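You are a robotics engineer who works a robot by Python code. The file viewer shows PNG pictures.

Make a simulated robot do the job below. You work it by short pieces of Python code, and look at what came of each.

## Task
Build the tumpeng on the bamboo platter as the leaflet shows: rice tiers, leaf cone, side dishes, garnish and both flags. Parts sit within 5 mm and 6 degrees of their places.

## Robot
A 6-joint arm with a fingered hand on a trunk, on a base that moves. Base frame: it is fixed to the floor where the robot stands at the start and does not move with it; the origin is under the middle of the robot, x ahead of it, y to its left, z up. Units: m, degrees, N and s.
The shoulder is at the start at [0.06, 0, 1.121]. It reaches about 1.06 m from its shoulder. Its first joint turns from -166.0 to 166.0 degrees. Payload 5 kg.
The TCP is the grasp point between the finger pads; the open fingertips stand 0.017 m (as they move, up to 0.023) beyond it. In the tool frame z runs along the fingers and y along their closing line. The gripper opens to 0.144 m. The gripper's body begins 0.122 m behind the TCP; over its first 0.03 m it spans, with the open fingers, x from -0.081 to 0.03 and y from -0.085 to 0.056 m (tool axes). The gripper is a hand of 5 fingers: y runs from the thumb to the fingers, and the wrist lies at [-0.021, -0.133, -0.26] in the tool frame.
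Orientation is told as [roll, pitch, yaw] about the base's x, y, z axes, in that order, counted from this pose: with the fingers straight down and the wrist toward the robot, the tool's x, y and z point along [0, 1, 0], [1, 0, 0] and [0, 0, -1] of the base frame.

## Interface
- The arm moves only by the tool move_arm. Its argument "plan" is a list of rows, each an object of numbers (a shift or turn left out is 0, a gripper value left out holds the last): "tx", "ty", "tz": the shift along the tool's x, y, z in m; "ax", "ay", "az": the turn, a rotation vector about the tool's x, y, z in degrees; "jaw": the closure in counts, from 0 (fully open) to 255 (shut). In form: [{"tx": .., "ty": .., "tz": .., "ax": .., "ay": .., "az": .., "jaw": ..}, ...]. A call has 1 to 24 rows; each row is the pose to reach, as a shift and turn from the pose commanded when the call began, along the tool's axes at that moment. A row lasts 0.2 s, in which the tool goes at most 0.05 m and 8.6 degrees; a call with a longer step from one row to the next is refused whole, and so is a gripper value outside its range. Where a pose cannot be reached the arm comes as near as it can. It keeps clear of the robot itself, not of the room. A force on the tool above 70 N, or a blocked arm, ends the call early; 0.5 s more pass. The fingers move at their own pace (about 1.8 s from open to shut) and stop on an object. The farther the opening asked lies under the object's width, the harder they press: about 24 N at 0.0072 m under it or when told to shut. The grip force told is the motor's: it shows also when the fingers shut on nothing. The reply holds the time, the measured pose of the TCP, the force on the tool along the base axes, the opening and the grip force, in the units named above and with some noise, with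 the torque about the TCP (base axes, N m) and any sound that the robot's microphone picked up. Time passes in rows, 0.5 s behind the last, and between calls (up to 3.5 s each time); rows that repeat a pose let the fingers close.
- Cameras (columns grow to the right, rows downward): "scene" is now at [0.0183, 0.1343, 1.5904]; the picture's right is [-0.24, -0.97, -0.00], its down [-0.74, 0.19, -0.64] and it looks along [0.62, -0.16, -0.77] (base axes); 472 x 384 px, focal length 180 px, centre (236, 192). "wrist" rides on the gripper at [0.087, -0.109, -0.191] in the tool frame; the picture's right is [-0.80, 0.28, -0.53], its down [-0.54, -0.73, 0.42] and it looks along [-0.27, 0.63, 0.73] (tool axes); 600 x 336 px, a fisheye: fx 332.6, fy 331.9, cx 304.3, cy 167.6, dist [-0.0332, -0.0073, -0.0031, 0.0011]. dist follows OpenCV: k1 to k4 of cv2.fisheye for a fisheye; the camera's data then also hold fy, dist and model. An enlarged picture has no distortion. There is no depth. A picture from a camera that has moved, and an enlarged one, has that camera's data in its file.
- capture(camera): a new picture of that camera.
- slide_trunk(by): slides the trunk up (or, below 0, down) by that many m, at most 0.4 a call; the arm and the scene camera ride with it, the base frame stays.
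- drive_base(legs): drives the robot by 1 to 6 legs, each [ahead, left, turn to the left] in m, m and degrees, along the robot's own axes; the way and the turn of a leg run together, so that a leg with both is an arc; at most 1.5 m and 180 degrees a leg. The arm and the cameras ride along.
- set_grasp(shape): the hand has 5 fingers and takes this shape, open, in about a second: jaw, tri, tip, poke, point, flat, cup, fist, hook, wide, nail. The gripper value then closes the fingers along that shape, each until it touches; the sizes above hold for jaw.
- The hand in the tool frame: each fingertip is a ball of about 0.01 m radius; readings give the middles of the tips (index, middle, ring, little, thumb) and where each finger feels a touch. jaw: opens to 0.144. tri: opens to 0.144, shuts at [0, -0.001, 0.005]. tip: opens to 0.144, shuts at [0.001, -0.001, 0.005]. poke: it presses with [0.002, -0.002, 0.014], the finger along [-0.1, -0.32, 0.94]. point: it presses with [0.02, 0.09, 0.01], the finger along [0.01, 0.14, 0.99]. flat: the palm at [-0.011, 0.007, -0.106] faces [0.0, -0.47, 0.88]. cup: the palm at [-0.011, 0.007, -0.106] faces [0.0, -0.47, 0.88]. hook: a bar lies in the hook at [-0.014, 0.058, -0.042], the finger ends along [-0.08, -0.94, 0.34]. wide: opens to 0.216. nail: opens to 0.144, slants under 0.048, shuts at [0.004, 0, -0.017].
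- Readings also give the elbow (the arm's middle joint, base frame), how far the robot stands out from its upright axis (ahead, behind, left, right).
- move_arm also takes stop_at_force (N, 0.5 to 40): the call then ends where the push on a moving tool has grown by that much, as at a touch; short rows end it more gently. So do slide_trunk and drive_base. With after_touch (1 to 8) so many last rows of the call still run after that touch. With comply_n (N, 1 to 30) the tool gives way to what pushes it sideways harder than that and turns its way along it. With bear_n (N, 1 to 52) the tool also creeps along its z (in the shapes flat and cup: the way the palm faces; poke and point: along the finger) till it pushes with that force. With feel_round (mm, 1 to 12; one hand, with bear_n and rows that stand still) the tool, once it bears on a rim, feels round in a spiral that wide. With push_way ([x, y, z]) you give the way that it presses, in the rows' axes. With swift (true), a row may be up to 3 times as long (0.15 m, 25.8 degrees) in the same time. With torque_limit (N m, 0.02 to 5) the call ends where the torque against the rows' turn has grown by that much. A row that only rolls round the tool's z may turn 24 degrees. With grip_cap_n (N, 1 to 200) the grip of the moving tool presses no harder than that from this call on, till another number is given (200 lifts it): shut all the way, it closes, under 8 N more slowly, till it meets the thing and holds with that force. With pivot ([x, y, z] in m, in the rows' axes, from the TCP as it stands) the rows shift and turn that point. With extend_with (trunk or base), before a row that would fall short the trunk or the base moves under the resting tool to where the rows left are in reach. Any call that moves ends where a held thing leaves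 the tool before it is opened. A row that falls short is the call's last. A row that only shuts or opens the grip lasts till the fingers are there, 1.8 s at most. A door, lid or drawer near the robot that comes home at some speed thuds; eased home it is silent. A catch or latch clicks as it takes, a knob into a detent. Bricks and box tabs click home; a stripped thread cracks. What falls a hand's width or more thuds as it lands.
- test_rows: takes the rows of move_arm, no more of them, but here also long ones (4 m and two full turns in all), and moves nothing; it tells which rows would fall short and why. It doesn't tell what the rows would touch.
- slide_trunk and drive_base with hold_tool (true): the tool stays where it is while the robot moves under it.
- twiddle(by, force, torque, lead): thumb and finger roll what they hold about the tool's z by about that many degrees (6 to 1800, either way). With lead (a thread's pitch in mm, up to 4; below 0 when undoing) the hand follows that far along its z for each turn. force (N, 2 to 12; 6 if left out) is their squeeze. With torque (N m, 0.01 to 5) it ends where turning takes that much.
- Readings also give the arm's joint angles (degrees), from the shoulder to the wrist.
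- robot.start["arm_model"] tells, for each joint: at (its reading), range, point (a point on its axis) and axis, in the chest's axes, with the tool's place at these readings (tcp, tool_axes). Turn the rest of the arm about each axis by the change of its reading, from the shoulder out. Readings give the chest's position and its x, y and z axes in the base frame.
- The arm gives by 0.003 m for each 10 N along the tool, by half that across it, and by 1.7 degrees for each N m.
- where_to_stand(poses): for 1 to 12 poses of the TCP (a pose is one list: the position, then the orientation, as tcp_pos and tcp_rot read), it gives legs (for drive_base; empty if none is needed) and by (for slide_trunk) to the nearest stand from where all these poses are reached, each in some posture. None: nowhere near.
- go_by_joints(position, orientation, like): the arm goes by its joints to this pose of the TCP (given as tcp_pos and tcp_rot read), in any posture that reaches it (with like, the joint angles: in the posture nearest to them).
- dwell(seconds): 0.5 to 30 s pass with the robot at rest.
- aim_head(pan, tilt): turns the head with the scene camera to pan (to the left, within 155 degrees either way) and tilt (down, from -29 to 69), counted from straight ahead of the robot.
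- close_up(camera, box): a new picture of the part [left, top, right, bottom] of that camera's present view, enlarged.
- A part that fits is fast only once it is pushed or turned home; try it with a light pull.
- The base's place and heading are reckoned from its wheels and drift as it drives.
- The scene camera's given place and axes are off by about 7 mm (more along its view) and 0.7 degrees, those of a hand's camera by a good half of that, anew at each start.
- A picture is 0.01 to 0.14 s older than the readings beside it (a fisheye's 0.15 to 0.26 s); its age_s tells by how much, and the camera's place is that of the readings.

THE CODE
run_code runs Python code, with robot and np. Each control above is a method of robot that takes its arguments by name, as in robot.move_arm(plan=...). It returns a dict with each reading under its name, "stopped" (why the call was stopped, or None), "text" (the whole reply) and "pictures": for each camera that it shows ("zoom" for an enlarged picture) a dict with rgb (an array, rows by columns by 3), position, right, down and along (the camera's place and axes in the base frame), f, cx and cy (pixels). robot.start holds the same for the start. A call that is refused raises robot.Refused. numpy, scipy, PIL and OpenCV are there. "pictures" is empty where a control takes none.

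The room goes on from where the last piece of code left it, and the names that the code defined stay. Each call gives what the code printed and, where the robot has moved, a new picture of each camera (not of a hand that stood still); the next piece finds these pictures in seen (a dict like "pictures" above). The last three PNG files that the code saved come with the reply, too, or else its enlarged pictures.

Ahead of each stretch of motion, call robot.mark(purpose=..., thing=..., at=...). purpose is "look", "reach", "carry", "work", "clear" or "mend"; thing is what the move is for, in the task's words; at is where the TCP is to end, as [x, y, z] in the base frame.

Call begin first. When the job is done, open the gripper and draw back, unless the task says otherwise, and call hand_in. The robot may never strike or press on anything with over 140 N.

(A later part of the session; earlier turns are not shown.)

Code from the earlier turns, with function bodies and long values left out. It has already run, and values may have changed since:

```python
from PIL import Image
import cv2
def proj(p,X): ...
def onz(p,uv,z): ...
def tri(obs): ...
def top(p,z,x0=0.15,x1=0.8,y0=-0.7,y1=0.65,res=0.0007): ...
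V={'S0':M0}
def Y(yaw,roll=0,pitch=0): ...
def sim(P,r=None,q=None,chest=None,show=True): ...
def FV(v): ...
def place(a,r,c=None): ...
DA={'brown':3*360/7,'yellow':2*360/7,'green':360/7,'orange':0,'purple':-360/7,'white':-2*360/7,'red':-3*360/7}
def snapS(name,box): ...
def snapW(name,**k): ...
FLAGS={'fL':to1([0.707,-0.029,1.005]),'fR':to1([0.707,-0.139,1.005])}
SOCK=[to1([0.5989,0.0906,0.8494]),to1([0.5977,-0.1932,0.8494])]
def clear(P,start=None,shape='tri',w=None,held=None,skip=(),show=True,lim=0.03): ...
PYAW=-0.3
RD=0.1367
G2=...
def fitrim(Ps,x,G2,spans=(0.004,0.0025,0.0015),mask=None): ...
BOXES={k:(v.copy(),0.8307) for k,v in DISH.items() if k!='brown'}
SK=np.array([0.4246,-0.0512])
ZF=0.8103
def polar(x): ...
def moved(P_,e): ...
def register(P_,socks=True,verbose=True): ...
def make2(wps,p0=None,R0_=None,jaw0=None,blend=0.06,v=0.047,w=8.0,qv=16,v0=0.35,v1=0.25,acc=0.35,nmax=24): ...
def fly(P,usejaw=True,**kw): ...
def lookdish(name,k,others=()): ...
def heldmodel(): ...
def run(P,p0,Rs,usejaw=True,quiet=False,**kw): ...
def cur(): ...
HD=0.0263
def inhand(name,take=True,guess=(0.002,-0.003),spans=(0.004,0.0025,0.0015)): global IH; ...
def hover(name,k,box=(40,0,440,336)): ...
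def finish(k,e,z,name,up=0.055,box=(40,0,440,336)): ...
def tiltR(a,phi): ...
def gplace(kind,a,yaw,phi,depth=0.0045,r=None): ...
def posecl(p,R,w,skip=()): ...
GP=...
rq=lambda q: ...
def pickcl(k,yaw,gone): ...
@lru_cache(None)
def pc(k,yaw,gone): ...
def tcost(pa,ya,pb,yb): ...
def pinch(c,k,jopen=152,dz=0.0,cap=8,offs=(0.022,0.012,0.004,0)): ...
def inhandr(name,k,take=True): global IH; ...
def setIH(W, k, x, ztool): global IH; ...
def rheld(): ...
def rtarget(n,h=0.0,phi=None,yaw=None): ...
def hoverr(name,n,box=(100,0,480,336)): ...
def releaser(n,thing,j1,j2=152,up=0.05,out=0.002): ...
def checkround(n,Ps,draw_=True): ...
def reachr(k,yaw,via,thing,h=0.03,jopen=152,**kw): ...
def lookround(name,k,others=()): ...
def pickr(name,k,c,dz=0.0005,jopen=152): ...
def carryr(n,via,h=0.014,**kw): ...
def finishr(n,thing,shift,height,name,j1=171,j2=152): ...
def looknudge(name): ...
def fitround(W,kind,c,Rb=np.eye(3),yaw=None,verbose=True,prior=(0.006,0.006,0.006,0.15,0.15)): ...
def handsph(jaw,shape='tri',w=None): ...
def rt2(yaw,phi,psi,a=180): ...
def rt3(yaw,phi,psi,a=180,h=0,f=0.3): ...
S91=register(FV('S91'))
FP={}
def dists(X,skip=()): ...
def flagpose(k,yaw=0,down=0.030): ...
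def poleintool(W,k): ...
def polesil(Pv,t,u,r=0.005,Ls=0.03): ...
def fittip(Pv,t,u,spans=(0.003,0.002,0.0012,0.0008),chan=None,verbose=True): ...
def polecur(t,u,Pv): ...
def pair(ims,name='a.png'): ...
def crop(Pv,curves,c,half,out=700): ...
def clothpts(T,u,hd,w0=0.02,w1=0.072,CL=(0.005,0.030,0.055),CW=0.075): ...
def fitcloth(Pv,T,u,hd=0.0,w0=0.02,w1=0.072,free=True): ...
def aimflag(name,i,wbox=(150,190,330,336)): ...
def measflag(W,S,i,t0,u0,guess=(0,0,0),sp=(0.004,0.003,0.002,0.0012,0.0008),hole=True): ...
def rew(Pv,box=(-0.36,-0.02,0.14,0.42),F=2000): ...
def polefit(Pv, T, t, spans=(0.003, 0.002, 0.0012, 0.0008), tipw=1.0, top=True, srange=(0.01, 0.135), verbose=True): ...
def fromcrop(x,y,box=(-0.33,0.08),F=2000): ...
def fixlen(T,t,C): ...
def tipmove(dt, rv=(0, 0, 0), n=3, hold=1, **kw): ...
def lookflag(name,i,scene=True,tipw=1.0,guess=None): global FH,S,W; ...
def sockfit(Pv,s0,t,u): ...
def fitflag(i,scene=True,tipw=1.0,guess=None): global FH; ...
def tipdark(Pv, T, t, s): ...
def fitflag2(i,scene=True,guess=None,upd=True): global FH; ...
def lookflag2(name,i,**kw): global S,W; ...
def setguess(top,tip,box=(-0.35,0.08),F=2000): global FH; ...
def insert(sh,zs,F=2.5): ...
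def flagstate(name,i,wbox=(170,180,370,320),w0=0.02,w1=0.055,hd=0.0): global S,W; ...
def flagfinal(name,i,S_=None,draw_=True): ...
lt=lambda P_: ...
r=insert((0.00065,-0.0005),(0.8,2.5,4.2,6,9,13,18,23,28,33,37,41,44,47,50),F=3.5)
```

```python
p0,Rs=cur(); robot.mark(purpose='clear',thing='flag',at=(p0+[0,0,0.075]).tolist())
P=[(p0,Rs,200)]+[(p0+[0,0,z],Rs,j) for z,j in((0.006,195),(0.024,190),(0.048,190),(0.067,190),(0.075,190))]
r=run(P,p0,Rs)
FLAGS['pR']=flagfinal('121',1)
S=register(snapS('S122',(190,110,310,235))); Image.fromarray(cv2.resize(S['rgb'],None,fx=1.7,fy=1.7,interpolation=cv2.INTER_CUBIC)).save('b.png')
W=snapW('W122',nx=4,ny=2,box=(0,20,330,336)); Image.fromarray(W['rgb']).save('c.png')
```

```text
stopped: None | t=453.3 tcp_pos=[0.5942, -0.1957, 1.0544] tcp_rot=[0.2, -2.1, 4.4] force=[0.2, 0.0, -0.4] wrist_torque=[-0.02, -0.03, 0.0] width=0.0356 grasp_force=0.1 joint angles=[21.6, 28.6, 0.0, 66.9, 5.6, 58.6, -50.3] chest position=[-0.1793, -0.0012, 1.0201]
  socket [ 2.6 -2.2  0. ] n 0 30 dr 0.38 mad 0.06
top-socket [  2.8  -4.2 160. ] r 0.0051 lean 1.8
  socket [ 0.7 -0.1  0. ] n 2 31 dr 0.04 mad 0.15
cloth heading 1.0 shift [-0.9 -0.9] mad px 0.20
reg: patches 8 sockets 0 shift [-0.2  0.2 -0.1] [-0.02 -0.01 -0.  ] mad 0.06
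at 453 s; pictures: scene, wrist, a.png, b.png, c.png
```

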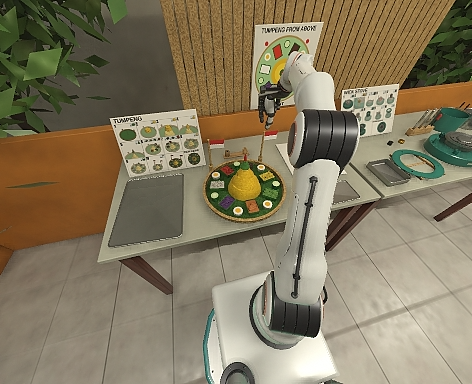

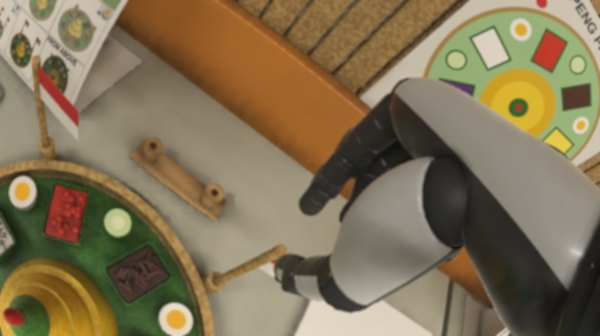

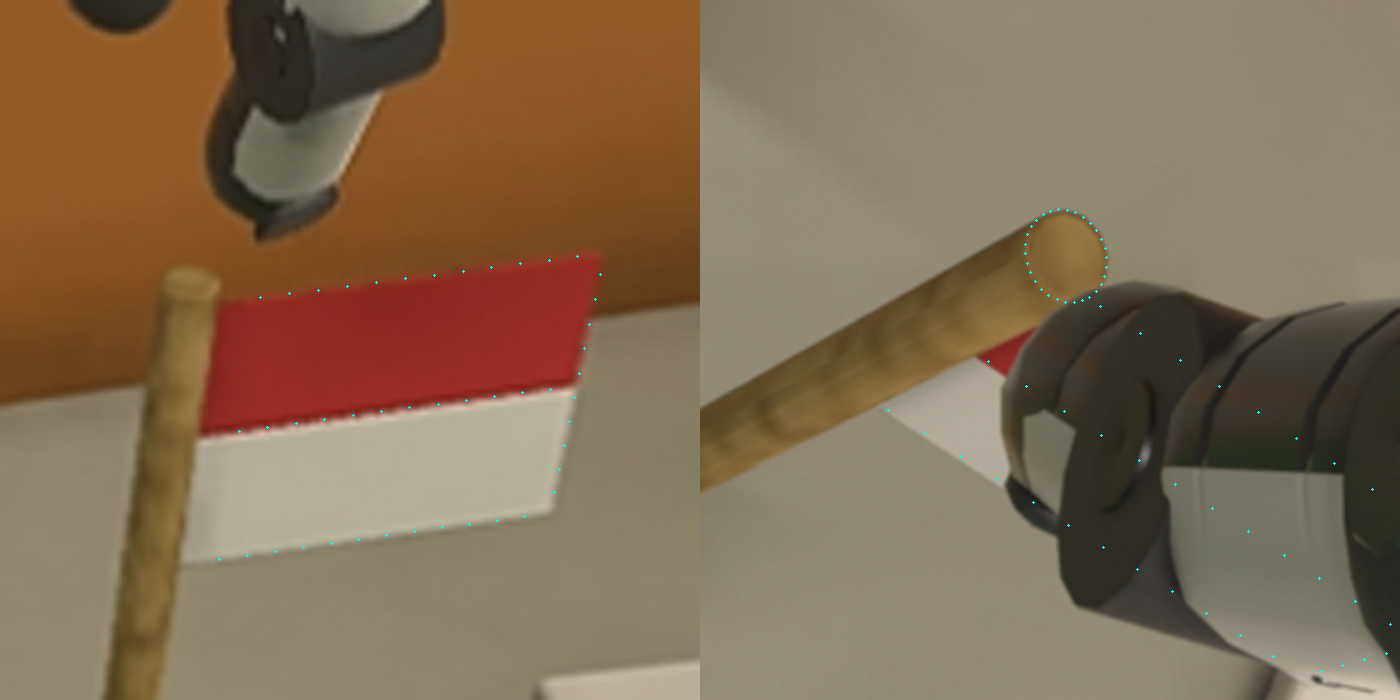

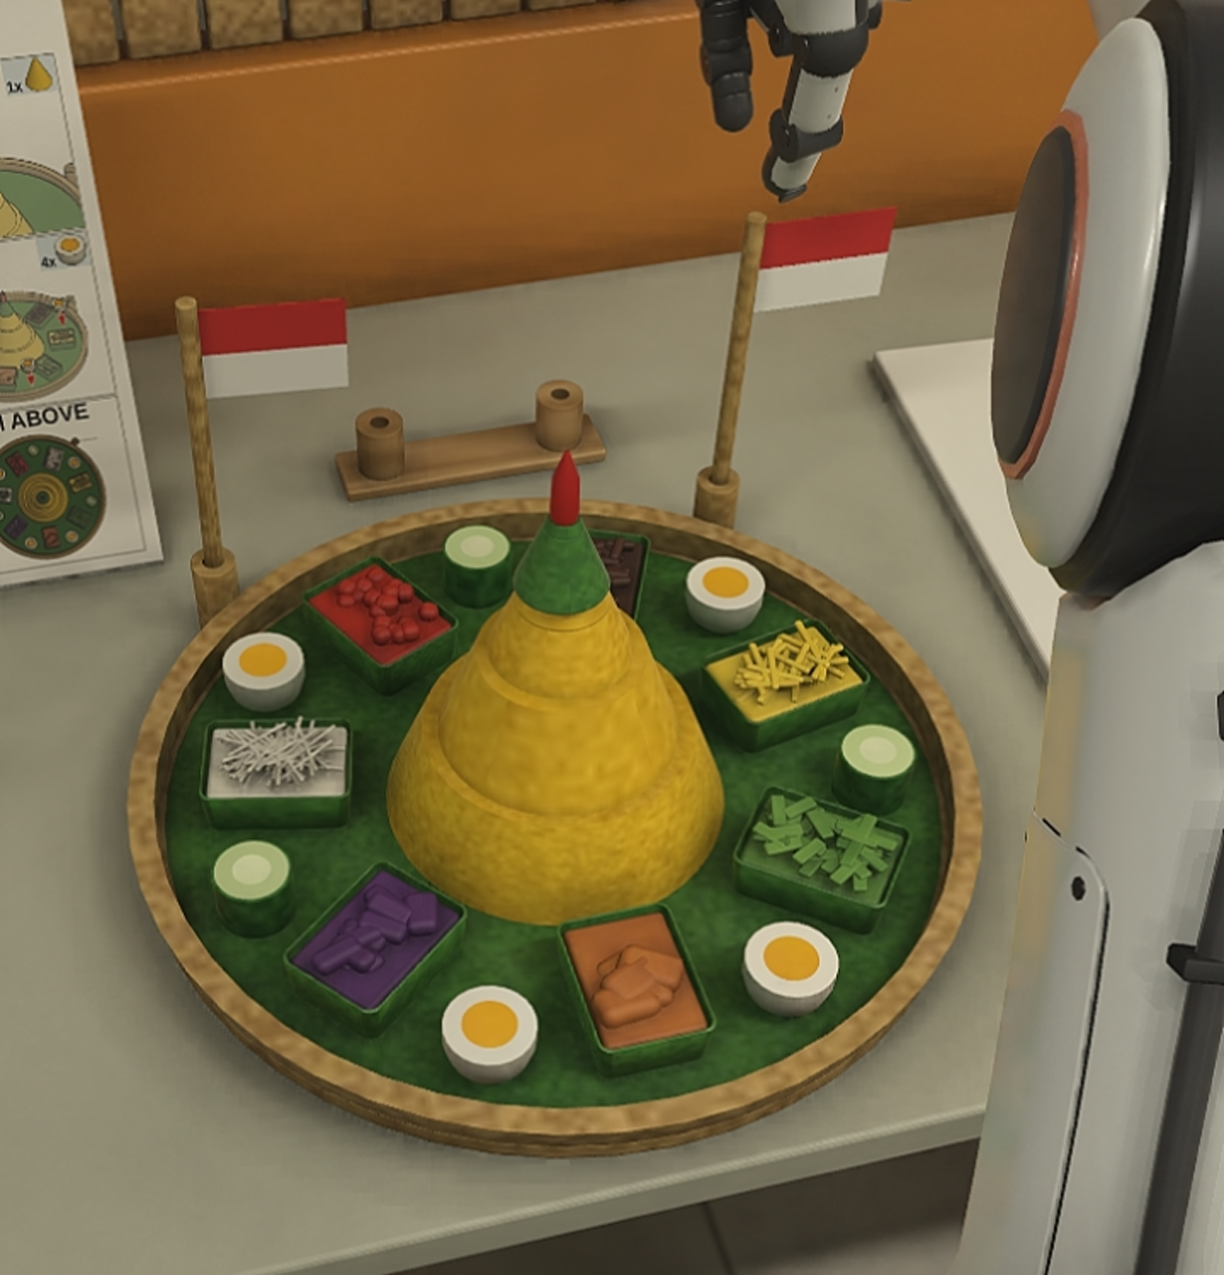

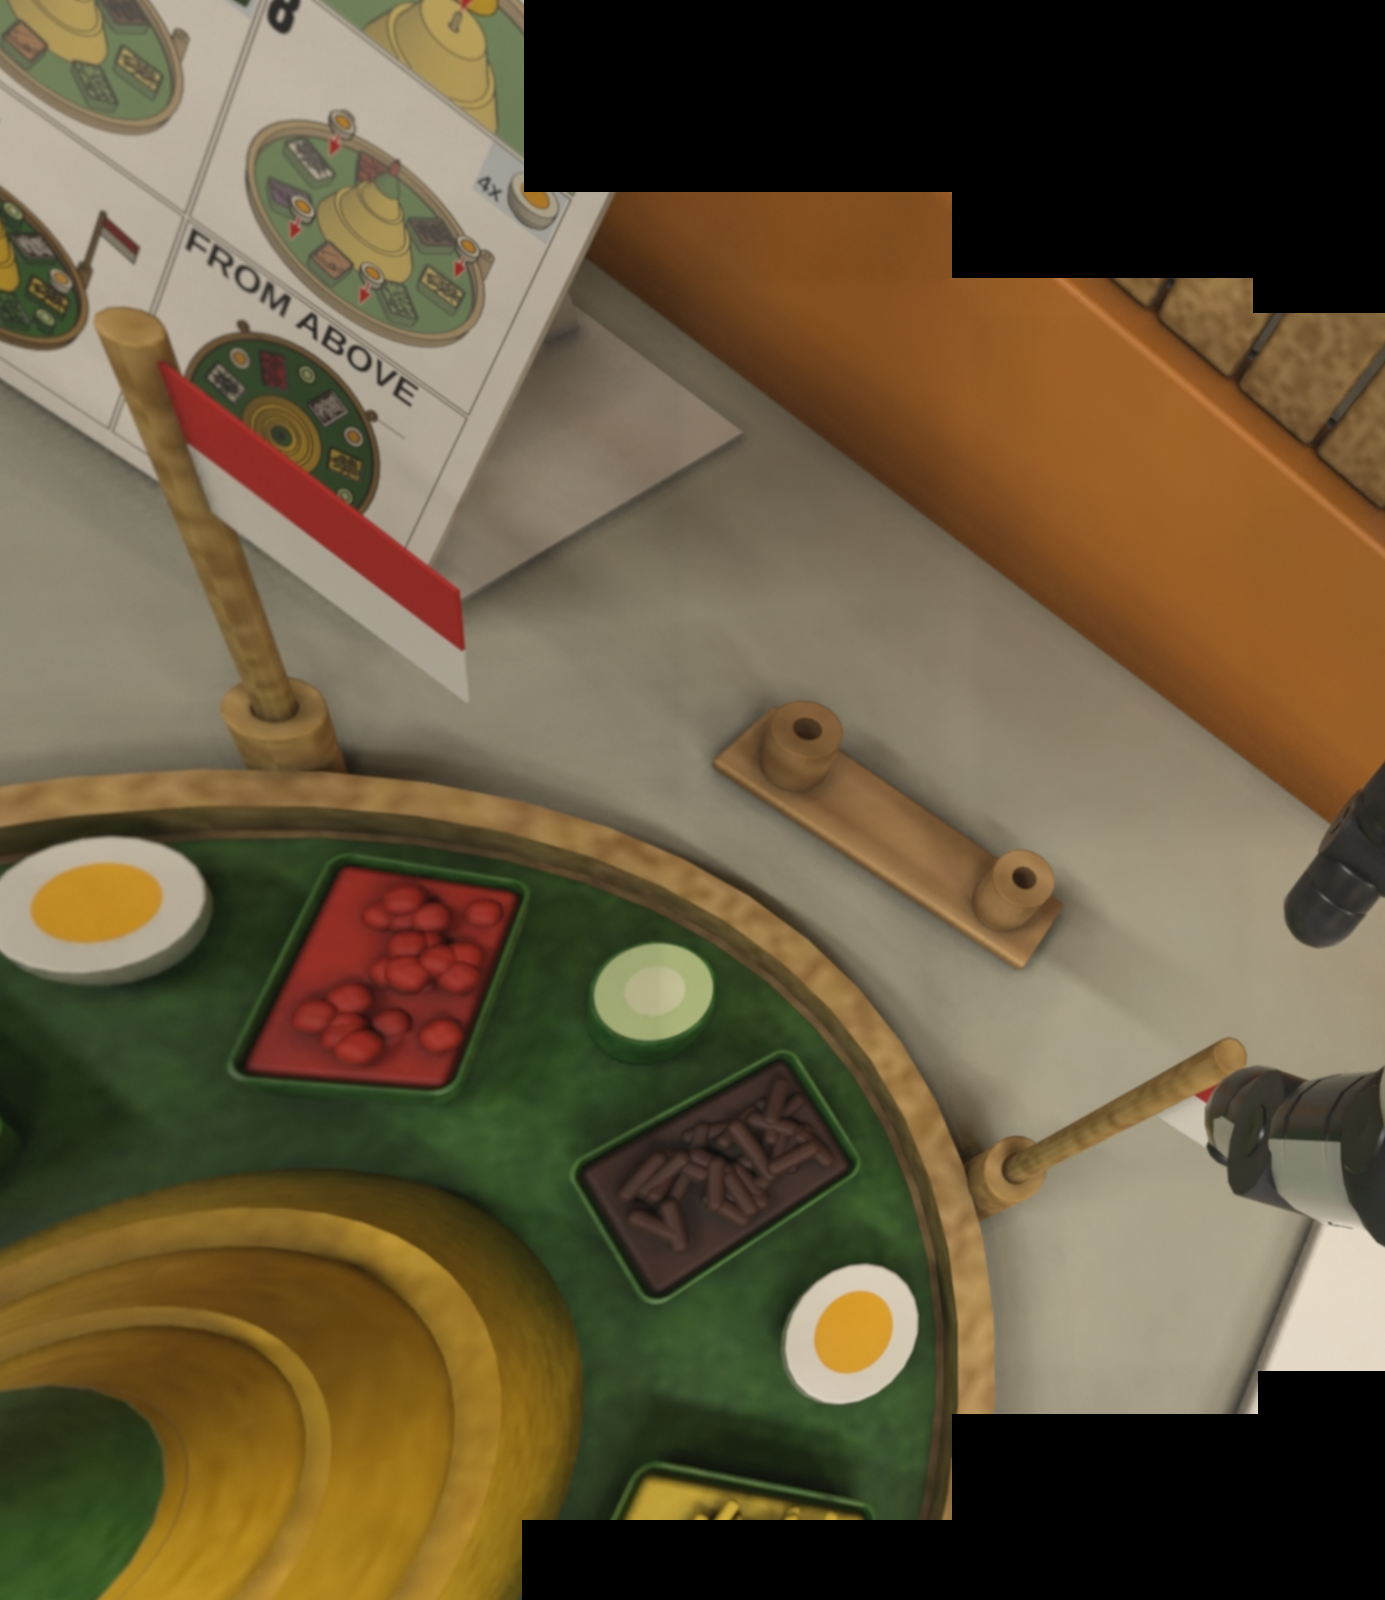

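```python
Wr=register(W); S=register(FV('S122'),socks=False)
g2=[*G2[:2],ZF+HD,G2[3]]
for k in DA:
    t=np.r_[place(DA[k]+PYAW,RD),DA[k]-90+PYAW]
    for Pv in((S,Wr) if k in('red','brown') else (S,)):
        if k=='brown' and Pv is S: continue
        x,n,m=fitrim([Pv],BOXES[k][0],g2); print(k,Pv['cam'],((x-t)*[1e3,1e3,1]).round(1),n,round(m,2),' earlier',((BOXES[k][0]-t)*[1e3,1e3,1]).round(1))
for n in GP:
    checkround(n,[S]+([Wr] if n in('cB','eBR','eBL') else []),draw_=False)
# left flag: triangulate pole top and cloth corners
for nm,a,b in(('top',(187,303),(131,327)),('c0',(199,311),(165,364)),('c1',(346,298),(459,592)),('c2',(348,386),(468,701))):
    X,e=tri([(S,np.array(a)/1.7),(Wr,np.array(b,float))]); FP[nm]=X; print(nm,X.round(4),e)
z=FP['c0'][2]; a=onz(Wr,np.array([165.,364]),z)[0]; b=onz(Wr,np.array([459.,592]),z-0.0019)[0]; d=b-a; print('heading (wrist)',np.degrees(np.arctan2(d[0],-d[1])).round(1),np.linalg.norm(d))
u=(FLAGS['pL']-SOCK[0]); u/=np.linalg.norm(u); fitcloth(S,FLAGS['pL'],u,w0=0.012,w1=0.07); print(FLAGS, FP['top']-SOCK[0])
X,e=tri([(S,np.array([567,451])/1.7),(S91,np.array([498,398])/1.5)]); print('chili moved px',(proj(S,np.r_[SK,1.024])[0]*1.7).round(),(proj(S91,np.r_[SK,1.024])[0]*1.5).round())
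```

```text
reg: patches 5 sockets 1 shift [-0.6  1.2 -3. ] [0.02 0.14 0.04] mad 0.09
reg: patches 8 sockets 0 shift [-0.2  0.2 -0.1] [-0.02 -0.01 -0.  ] mad 0.06
brown wrist [0.9 2.  1.4] [14 14 14 14] 0.07  earlier [0.6 2.1 1.4]
yellow scene [-0.6  1.6 -0.1] [ 0 14 14 12] 0.18  earlier [-0.5  1.8 -0.5]
green scene [ 0.1 -1.4  0. ] [ 3  6  3 14] 0.13  earlier [-0.2 -1.3  0.2]
orange scene [0.3 0.  0.5] [ 2 14 14 14] 0.1  earlier [0.4 0.2 0.5]
purple scene [-0.9  0.3  1.1] [14  2  9 14] 0.14  earlier [-1.   0.2  0.8]
white scene [ 1.6 -0.3 -0.3] [14  0 14  1] 0.19  earlier [ 1.3 -0.5 -0.6]
red scene [ 2.   1.4 -0. ] [11  2  1 14] 0.12  earlier [1.3 1.2 0.7]
red wrist [1.6 1.6 0.7] [14 14 14 14] 0.16  earlier [1.3 1.2 0.7]
eFR scene error [ 2.2 -1. ] r 0.0124 m 0.11
eFL scene error [ 0.4 -0.9] r 0.0123 m 0.14
eBR scene error [2.2 1.4] r 0.0122 m 0.23
eBR wrist error [0.9 1.5] r 0.0124 m 0.05
eBL scene error [3.4 0.6] r 0.0123 m 0.22
eBL wrist error [2.2 1.6] r 0.0124 m 0.05
cR scene error [1.2 1.4] r 0.0089 m 0.16
cL scene error [ 0.5 -1.5] r 0.0089 m 0.11
cB scene error [-0.1 -1.5] r 0.0089 m 0.19
cB wrist error [-1.4 -1. ] r 0.0090 m 0.05
top [0.592  0.0847 1.0093] [np.float64(0.5), np.float64(0.5)]
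c0 [0.5923 0.0796 1.0039] [np.float64(0.4), np.float64(0.4)]
c1 [0.5872 0.0102 1.0025] [np.float64(0.0), np.float64(0.0)]
c2 [0.588  0.012  0.9526] [np.float64(0.2), np.float64(0.2)]
heading (wrist) -4.2 0.06970192836864217
cloth heading -3.7 shift [-0.2  0.1] mad px 0.31
{'pL': array([0.5917, 0.0853, 1.0094]), 'pR': array([ 0.5962, -0.1985,  1.0094])} [-0.0028 -0.0048  0.1599]
chili moved px [568. 448.] [498. 395.]
at 453 s; pictures: none, as the robot has not moved
```

```python
p0,Rs=cur(); end=np.array([0.46,-0.40,1.10]); robot.mark(purpose='clear',thing='tumpeng',at=end.tolist())
P=make2([(p0+[-0.025,-0.04,0.04],None,140),(end,Y(20),0)],blend=0.04); sim(P); clear(P,shape='tip',lim=0.06)
r=fly(P,grip_cap_n=200)
S=register(snapS('S123',(190,110,310,235)),socks=False); Image.fromarray(cv2.resize(S['rgb'],None,fx=1.5,fy=1.5,interpolation=cv2.INTER_CUBIC)).save('a.png')
for k,i in(('pL',0),('pR',1)):
    u=FLAGS[k]-SOCK[i]; fitcloth(S,FLAGS[k],u/np.linalg.norm(u),w0=0.012,w1=0.07)
for n in GP: checkround(n,[S],draw_=False)
print(r['width'])
```

```text
rows 9 min [ 22.  28.   0.  44.   4.  59. -96.] max [ 45.  39.   0.  67.   8.  98. -50.] step [4. 2. 0. 4. 1. 6. 9.] end [ 45.  39.   0.  44.   4.  98. -96.] OK
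clear: {'pR': (39, 0, [0.002, 0.03, 0.005])}
stopped: None | t=456.4 tcp_pos=[0.463, -0.3986, 1.1011] tcp_rot=[-0.2, -0.3, 19.9] force=[-0.7, 0.1, -1.0] wrist_torque=[0.0, 0.0, 0.03] width=0.1399 grasp_force=0.1 joint angles=[45.0, 38.4, 0.0, 44.6, 4.2, 96.9, -95.3] chest position=[-0.178, -0.003, 1.0203]
reg: patches 8 sockets 0 shift [ 0.   0.3 -0.1] [-0.03 -0.   -0.  ] mad 0.06
cloth heading -4.1 shift [-0.1  0.4] mad px 0.41
cloth heading 1.3 shift [-0.7 -0.4] mad px 0.20
eFR scene error [ 2.2 -0.9] r 0.0124 m 0.12
eFL scene error [ 0.3 -0.9] r 0.0123 m 0.10
eBR scene error [2.1 1.5] r 0.0123 m 0.21
eBL scene error [3.3 0.7] r 0.0123 m 0.22
cR scene error [1.2 1.4] r 0.0089 m 0.17
cL scene error [ 0.5 -1.5] r 0.0089 m 0.14
cB scene error [-0.2 -1.6] r 0.0088 m 0.21
0.1399
at 456 s; pictures: scene, wrist, a.png
```

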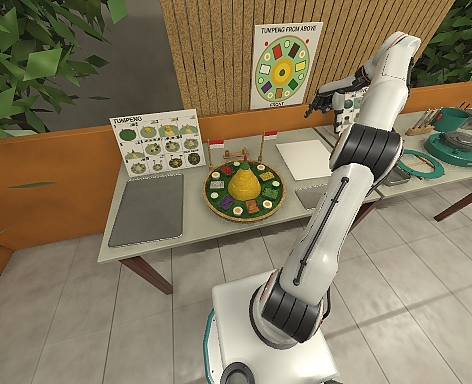

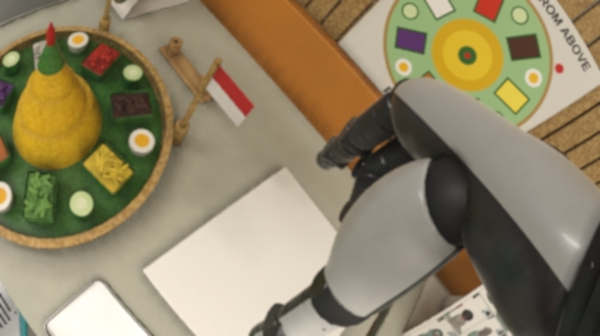

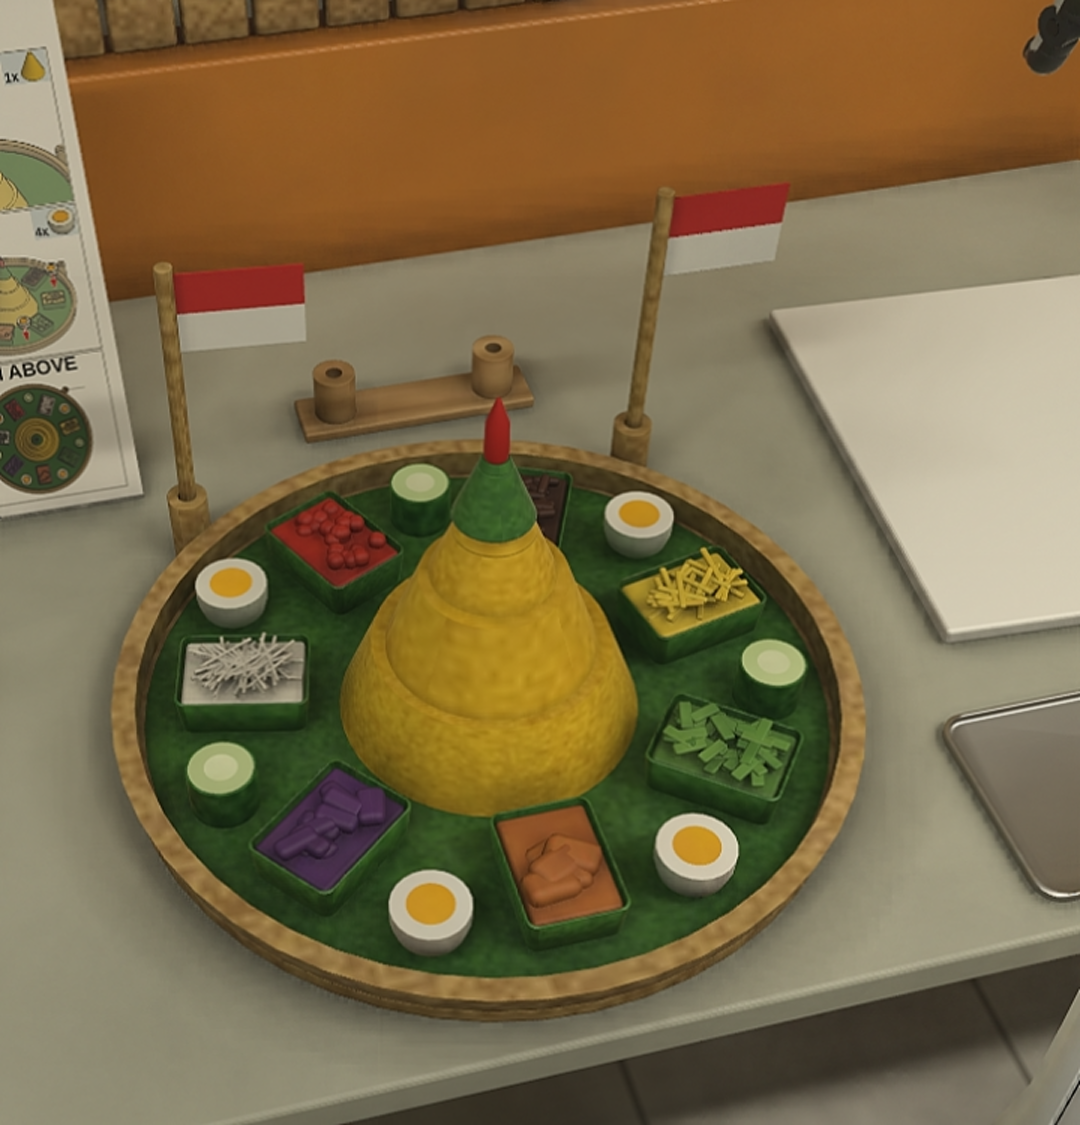

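```python
u=FLAGS['pL']-SOCK[0]; u/=np.linalg.norm(u)
for k in('S113','S114','S122','S123'):
    Sv=FV(k); s2,_=sockfit(Sv,SOCK[0],SOCK[0],u); print(k,end=' '); x,Xc=fitcloth(Sv,FLAGS['pL']-SOCK[0]+s2,u,hd=-0.065,w0=0.012,w1=0.07)
ims=[]
for k in('S114','S122','S123'):
    Sv=FV(k); s2,_=sockfit(Sv,SOCK[0],SOCK[0],u); Sv=moved(Sv,np.r_[SOCK[0]-s2,0,0,0]); ims.append(crop(Sv,[clothpts(FLAGS['pL'],u,np.radians(-3.8),0.008,0.075)[0]],FLAGS['pL']+[0,-0.04,-0.03],0.05,620))
pair(ims)
W=register(snapW('W124',nx=3,ny=2,box=(0,0,280,260))); Image.fromarray(top(W,SK,0.8366) if False else W['rgb']).save('b.png')
```

```text
socket [0.4 0.1 0. ] n 0 30 dr 0.27 mad 0.13
S113 cloth heading -3.6 shift [-0.7 -0.5] mad px 0.24
  socket [0.3 0.  0. ] n 0 31 dr 0.47 mad 0.15
S114 cloth heading -3.8 shift [-0.3 -0.2] mad px 0.28
  socket [0.8 0.1 0. ] n 0 30 dr 0.07 mad 0.09
S122 cloth heading -4.2 shift [-0.3 -0.4] mad px 0.31
  socket [0.1 0.3 0. ] n 0 30 dr 0.53 mad 0.18
S123 cloth heading -3.9 shift [-0.5  0.1] mad px 0.35
  socket [0.3 0.  0. ] n 0 31 dr 0.47 mad 0.15
  socket [0.8 0.1 0. ] n 0 30 dr 0.07 mad 0.09
  socket [0.1 0.3 0. ] n 0 30 dr 0.53 mad 0.18
reg: patches 6 sockets 1 shift [-0.7  0.6 -0.3] [-0.07  0.13 -0.08] mad 0.10
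at 456 s; pictures: a.png, b.png
```

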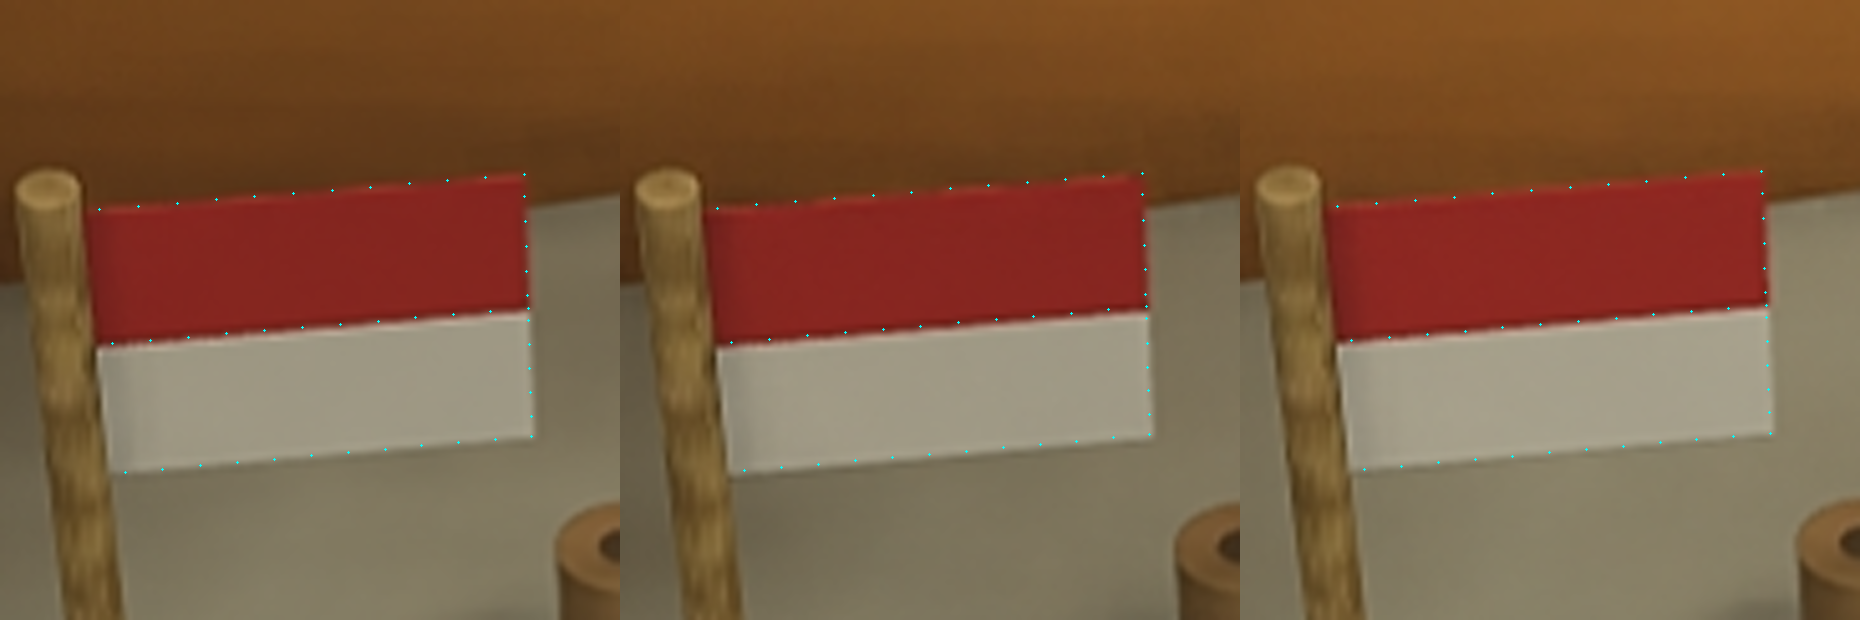

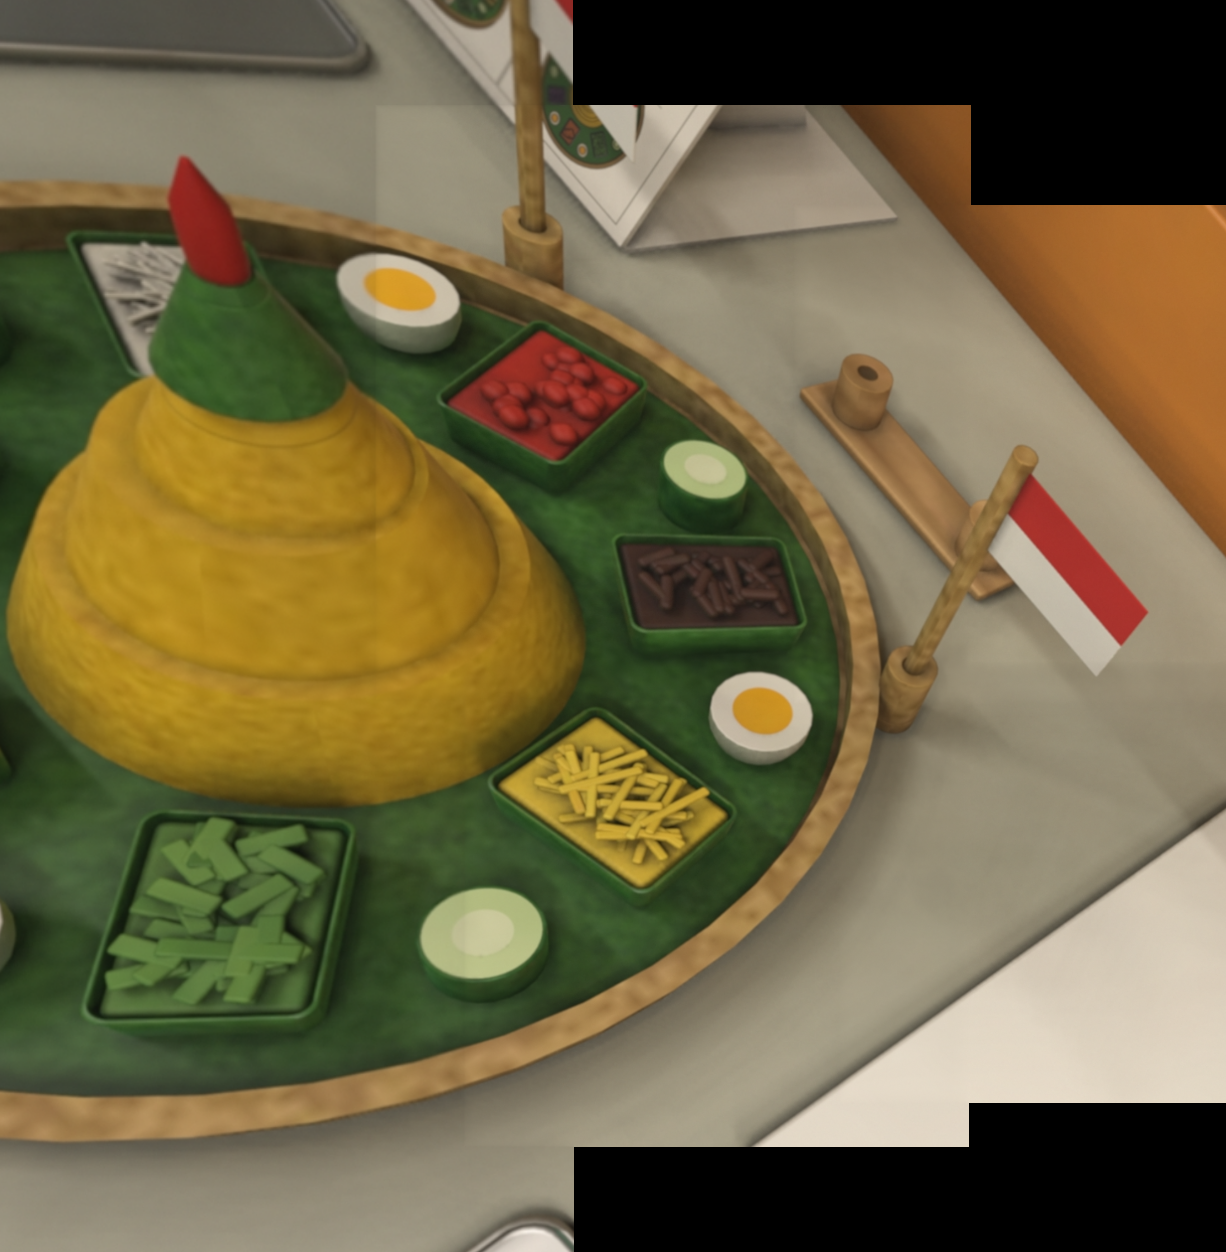

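Request:
hand_in()

```text
Handed in.
```

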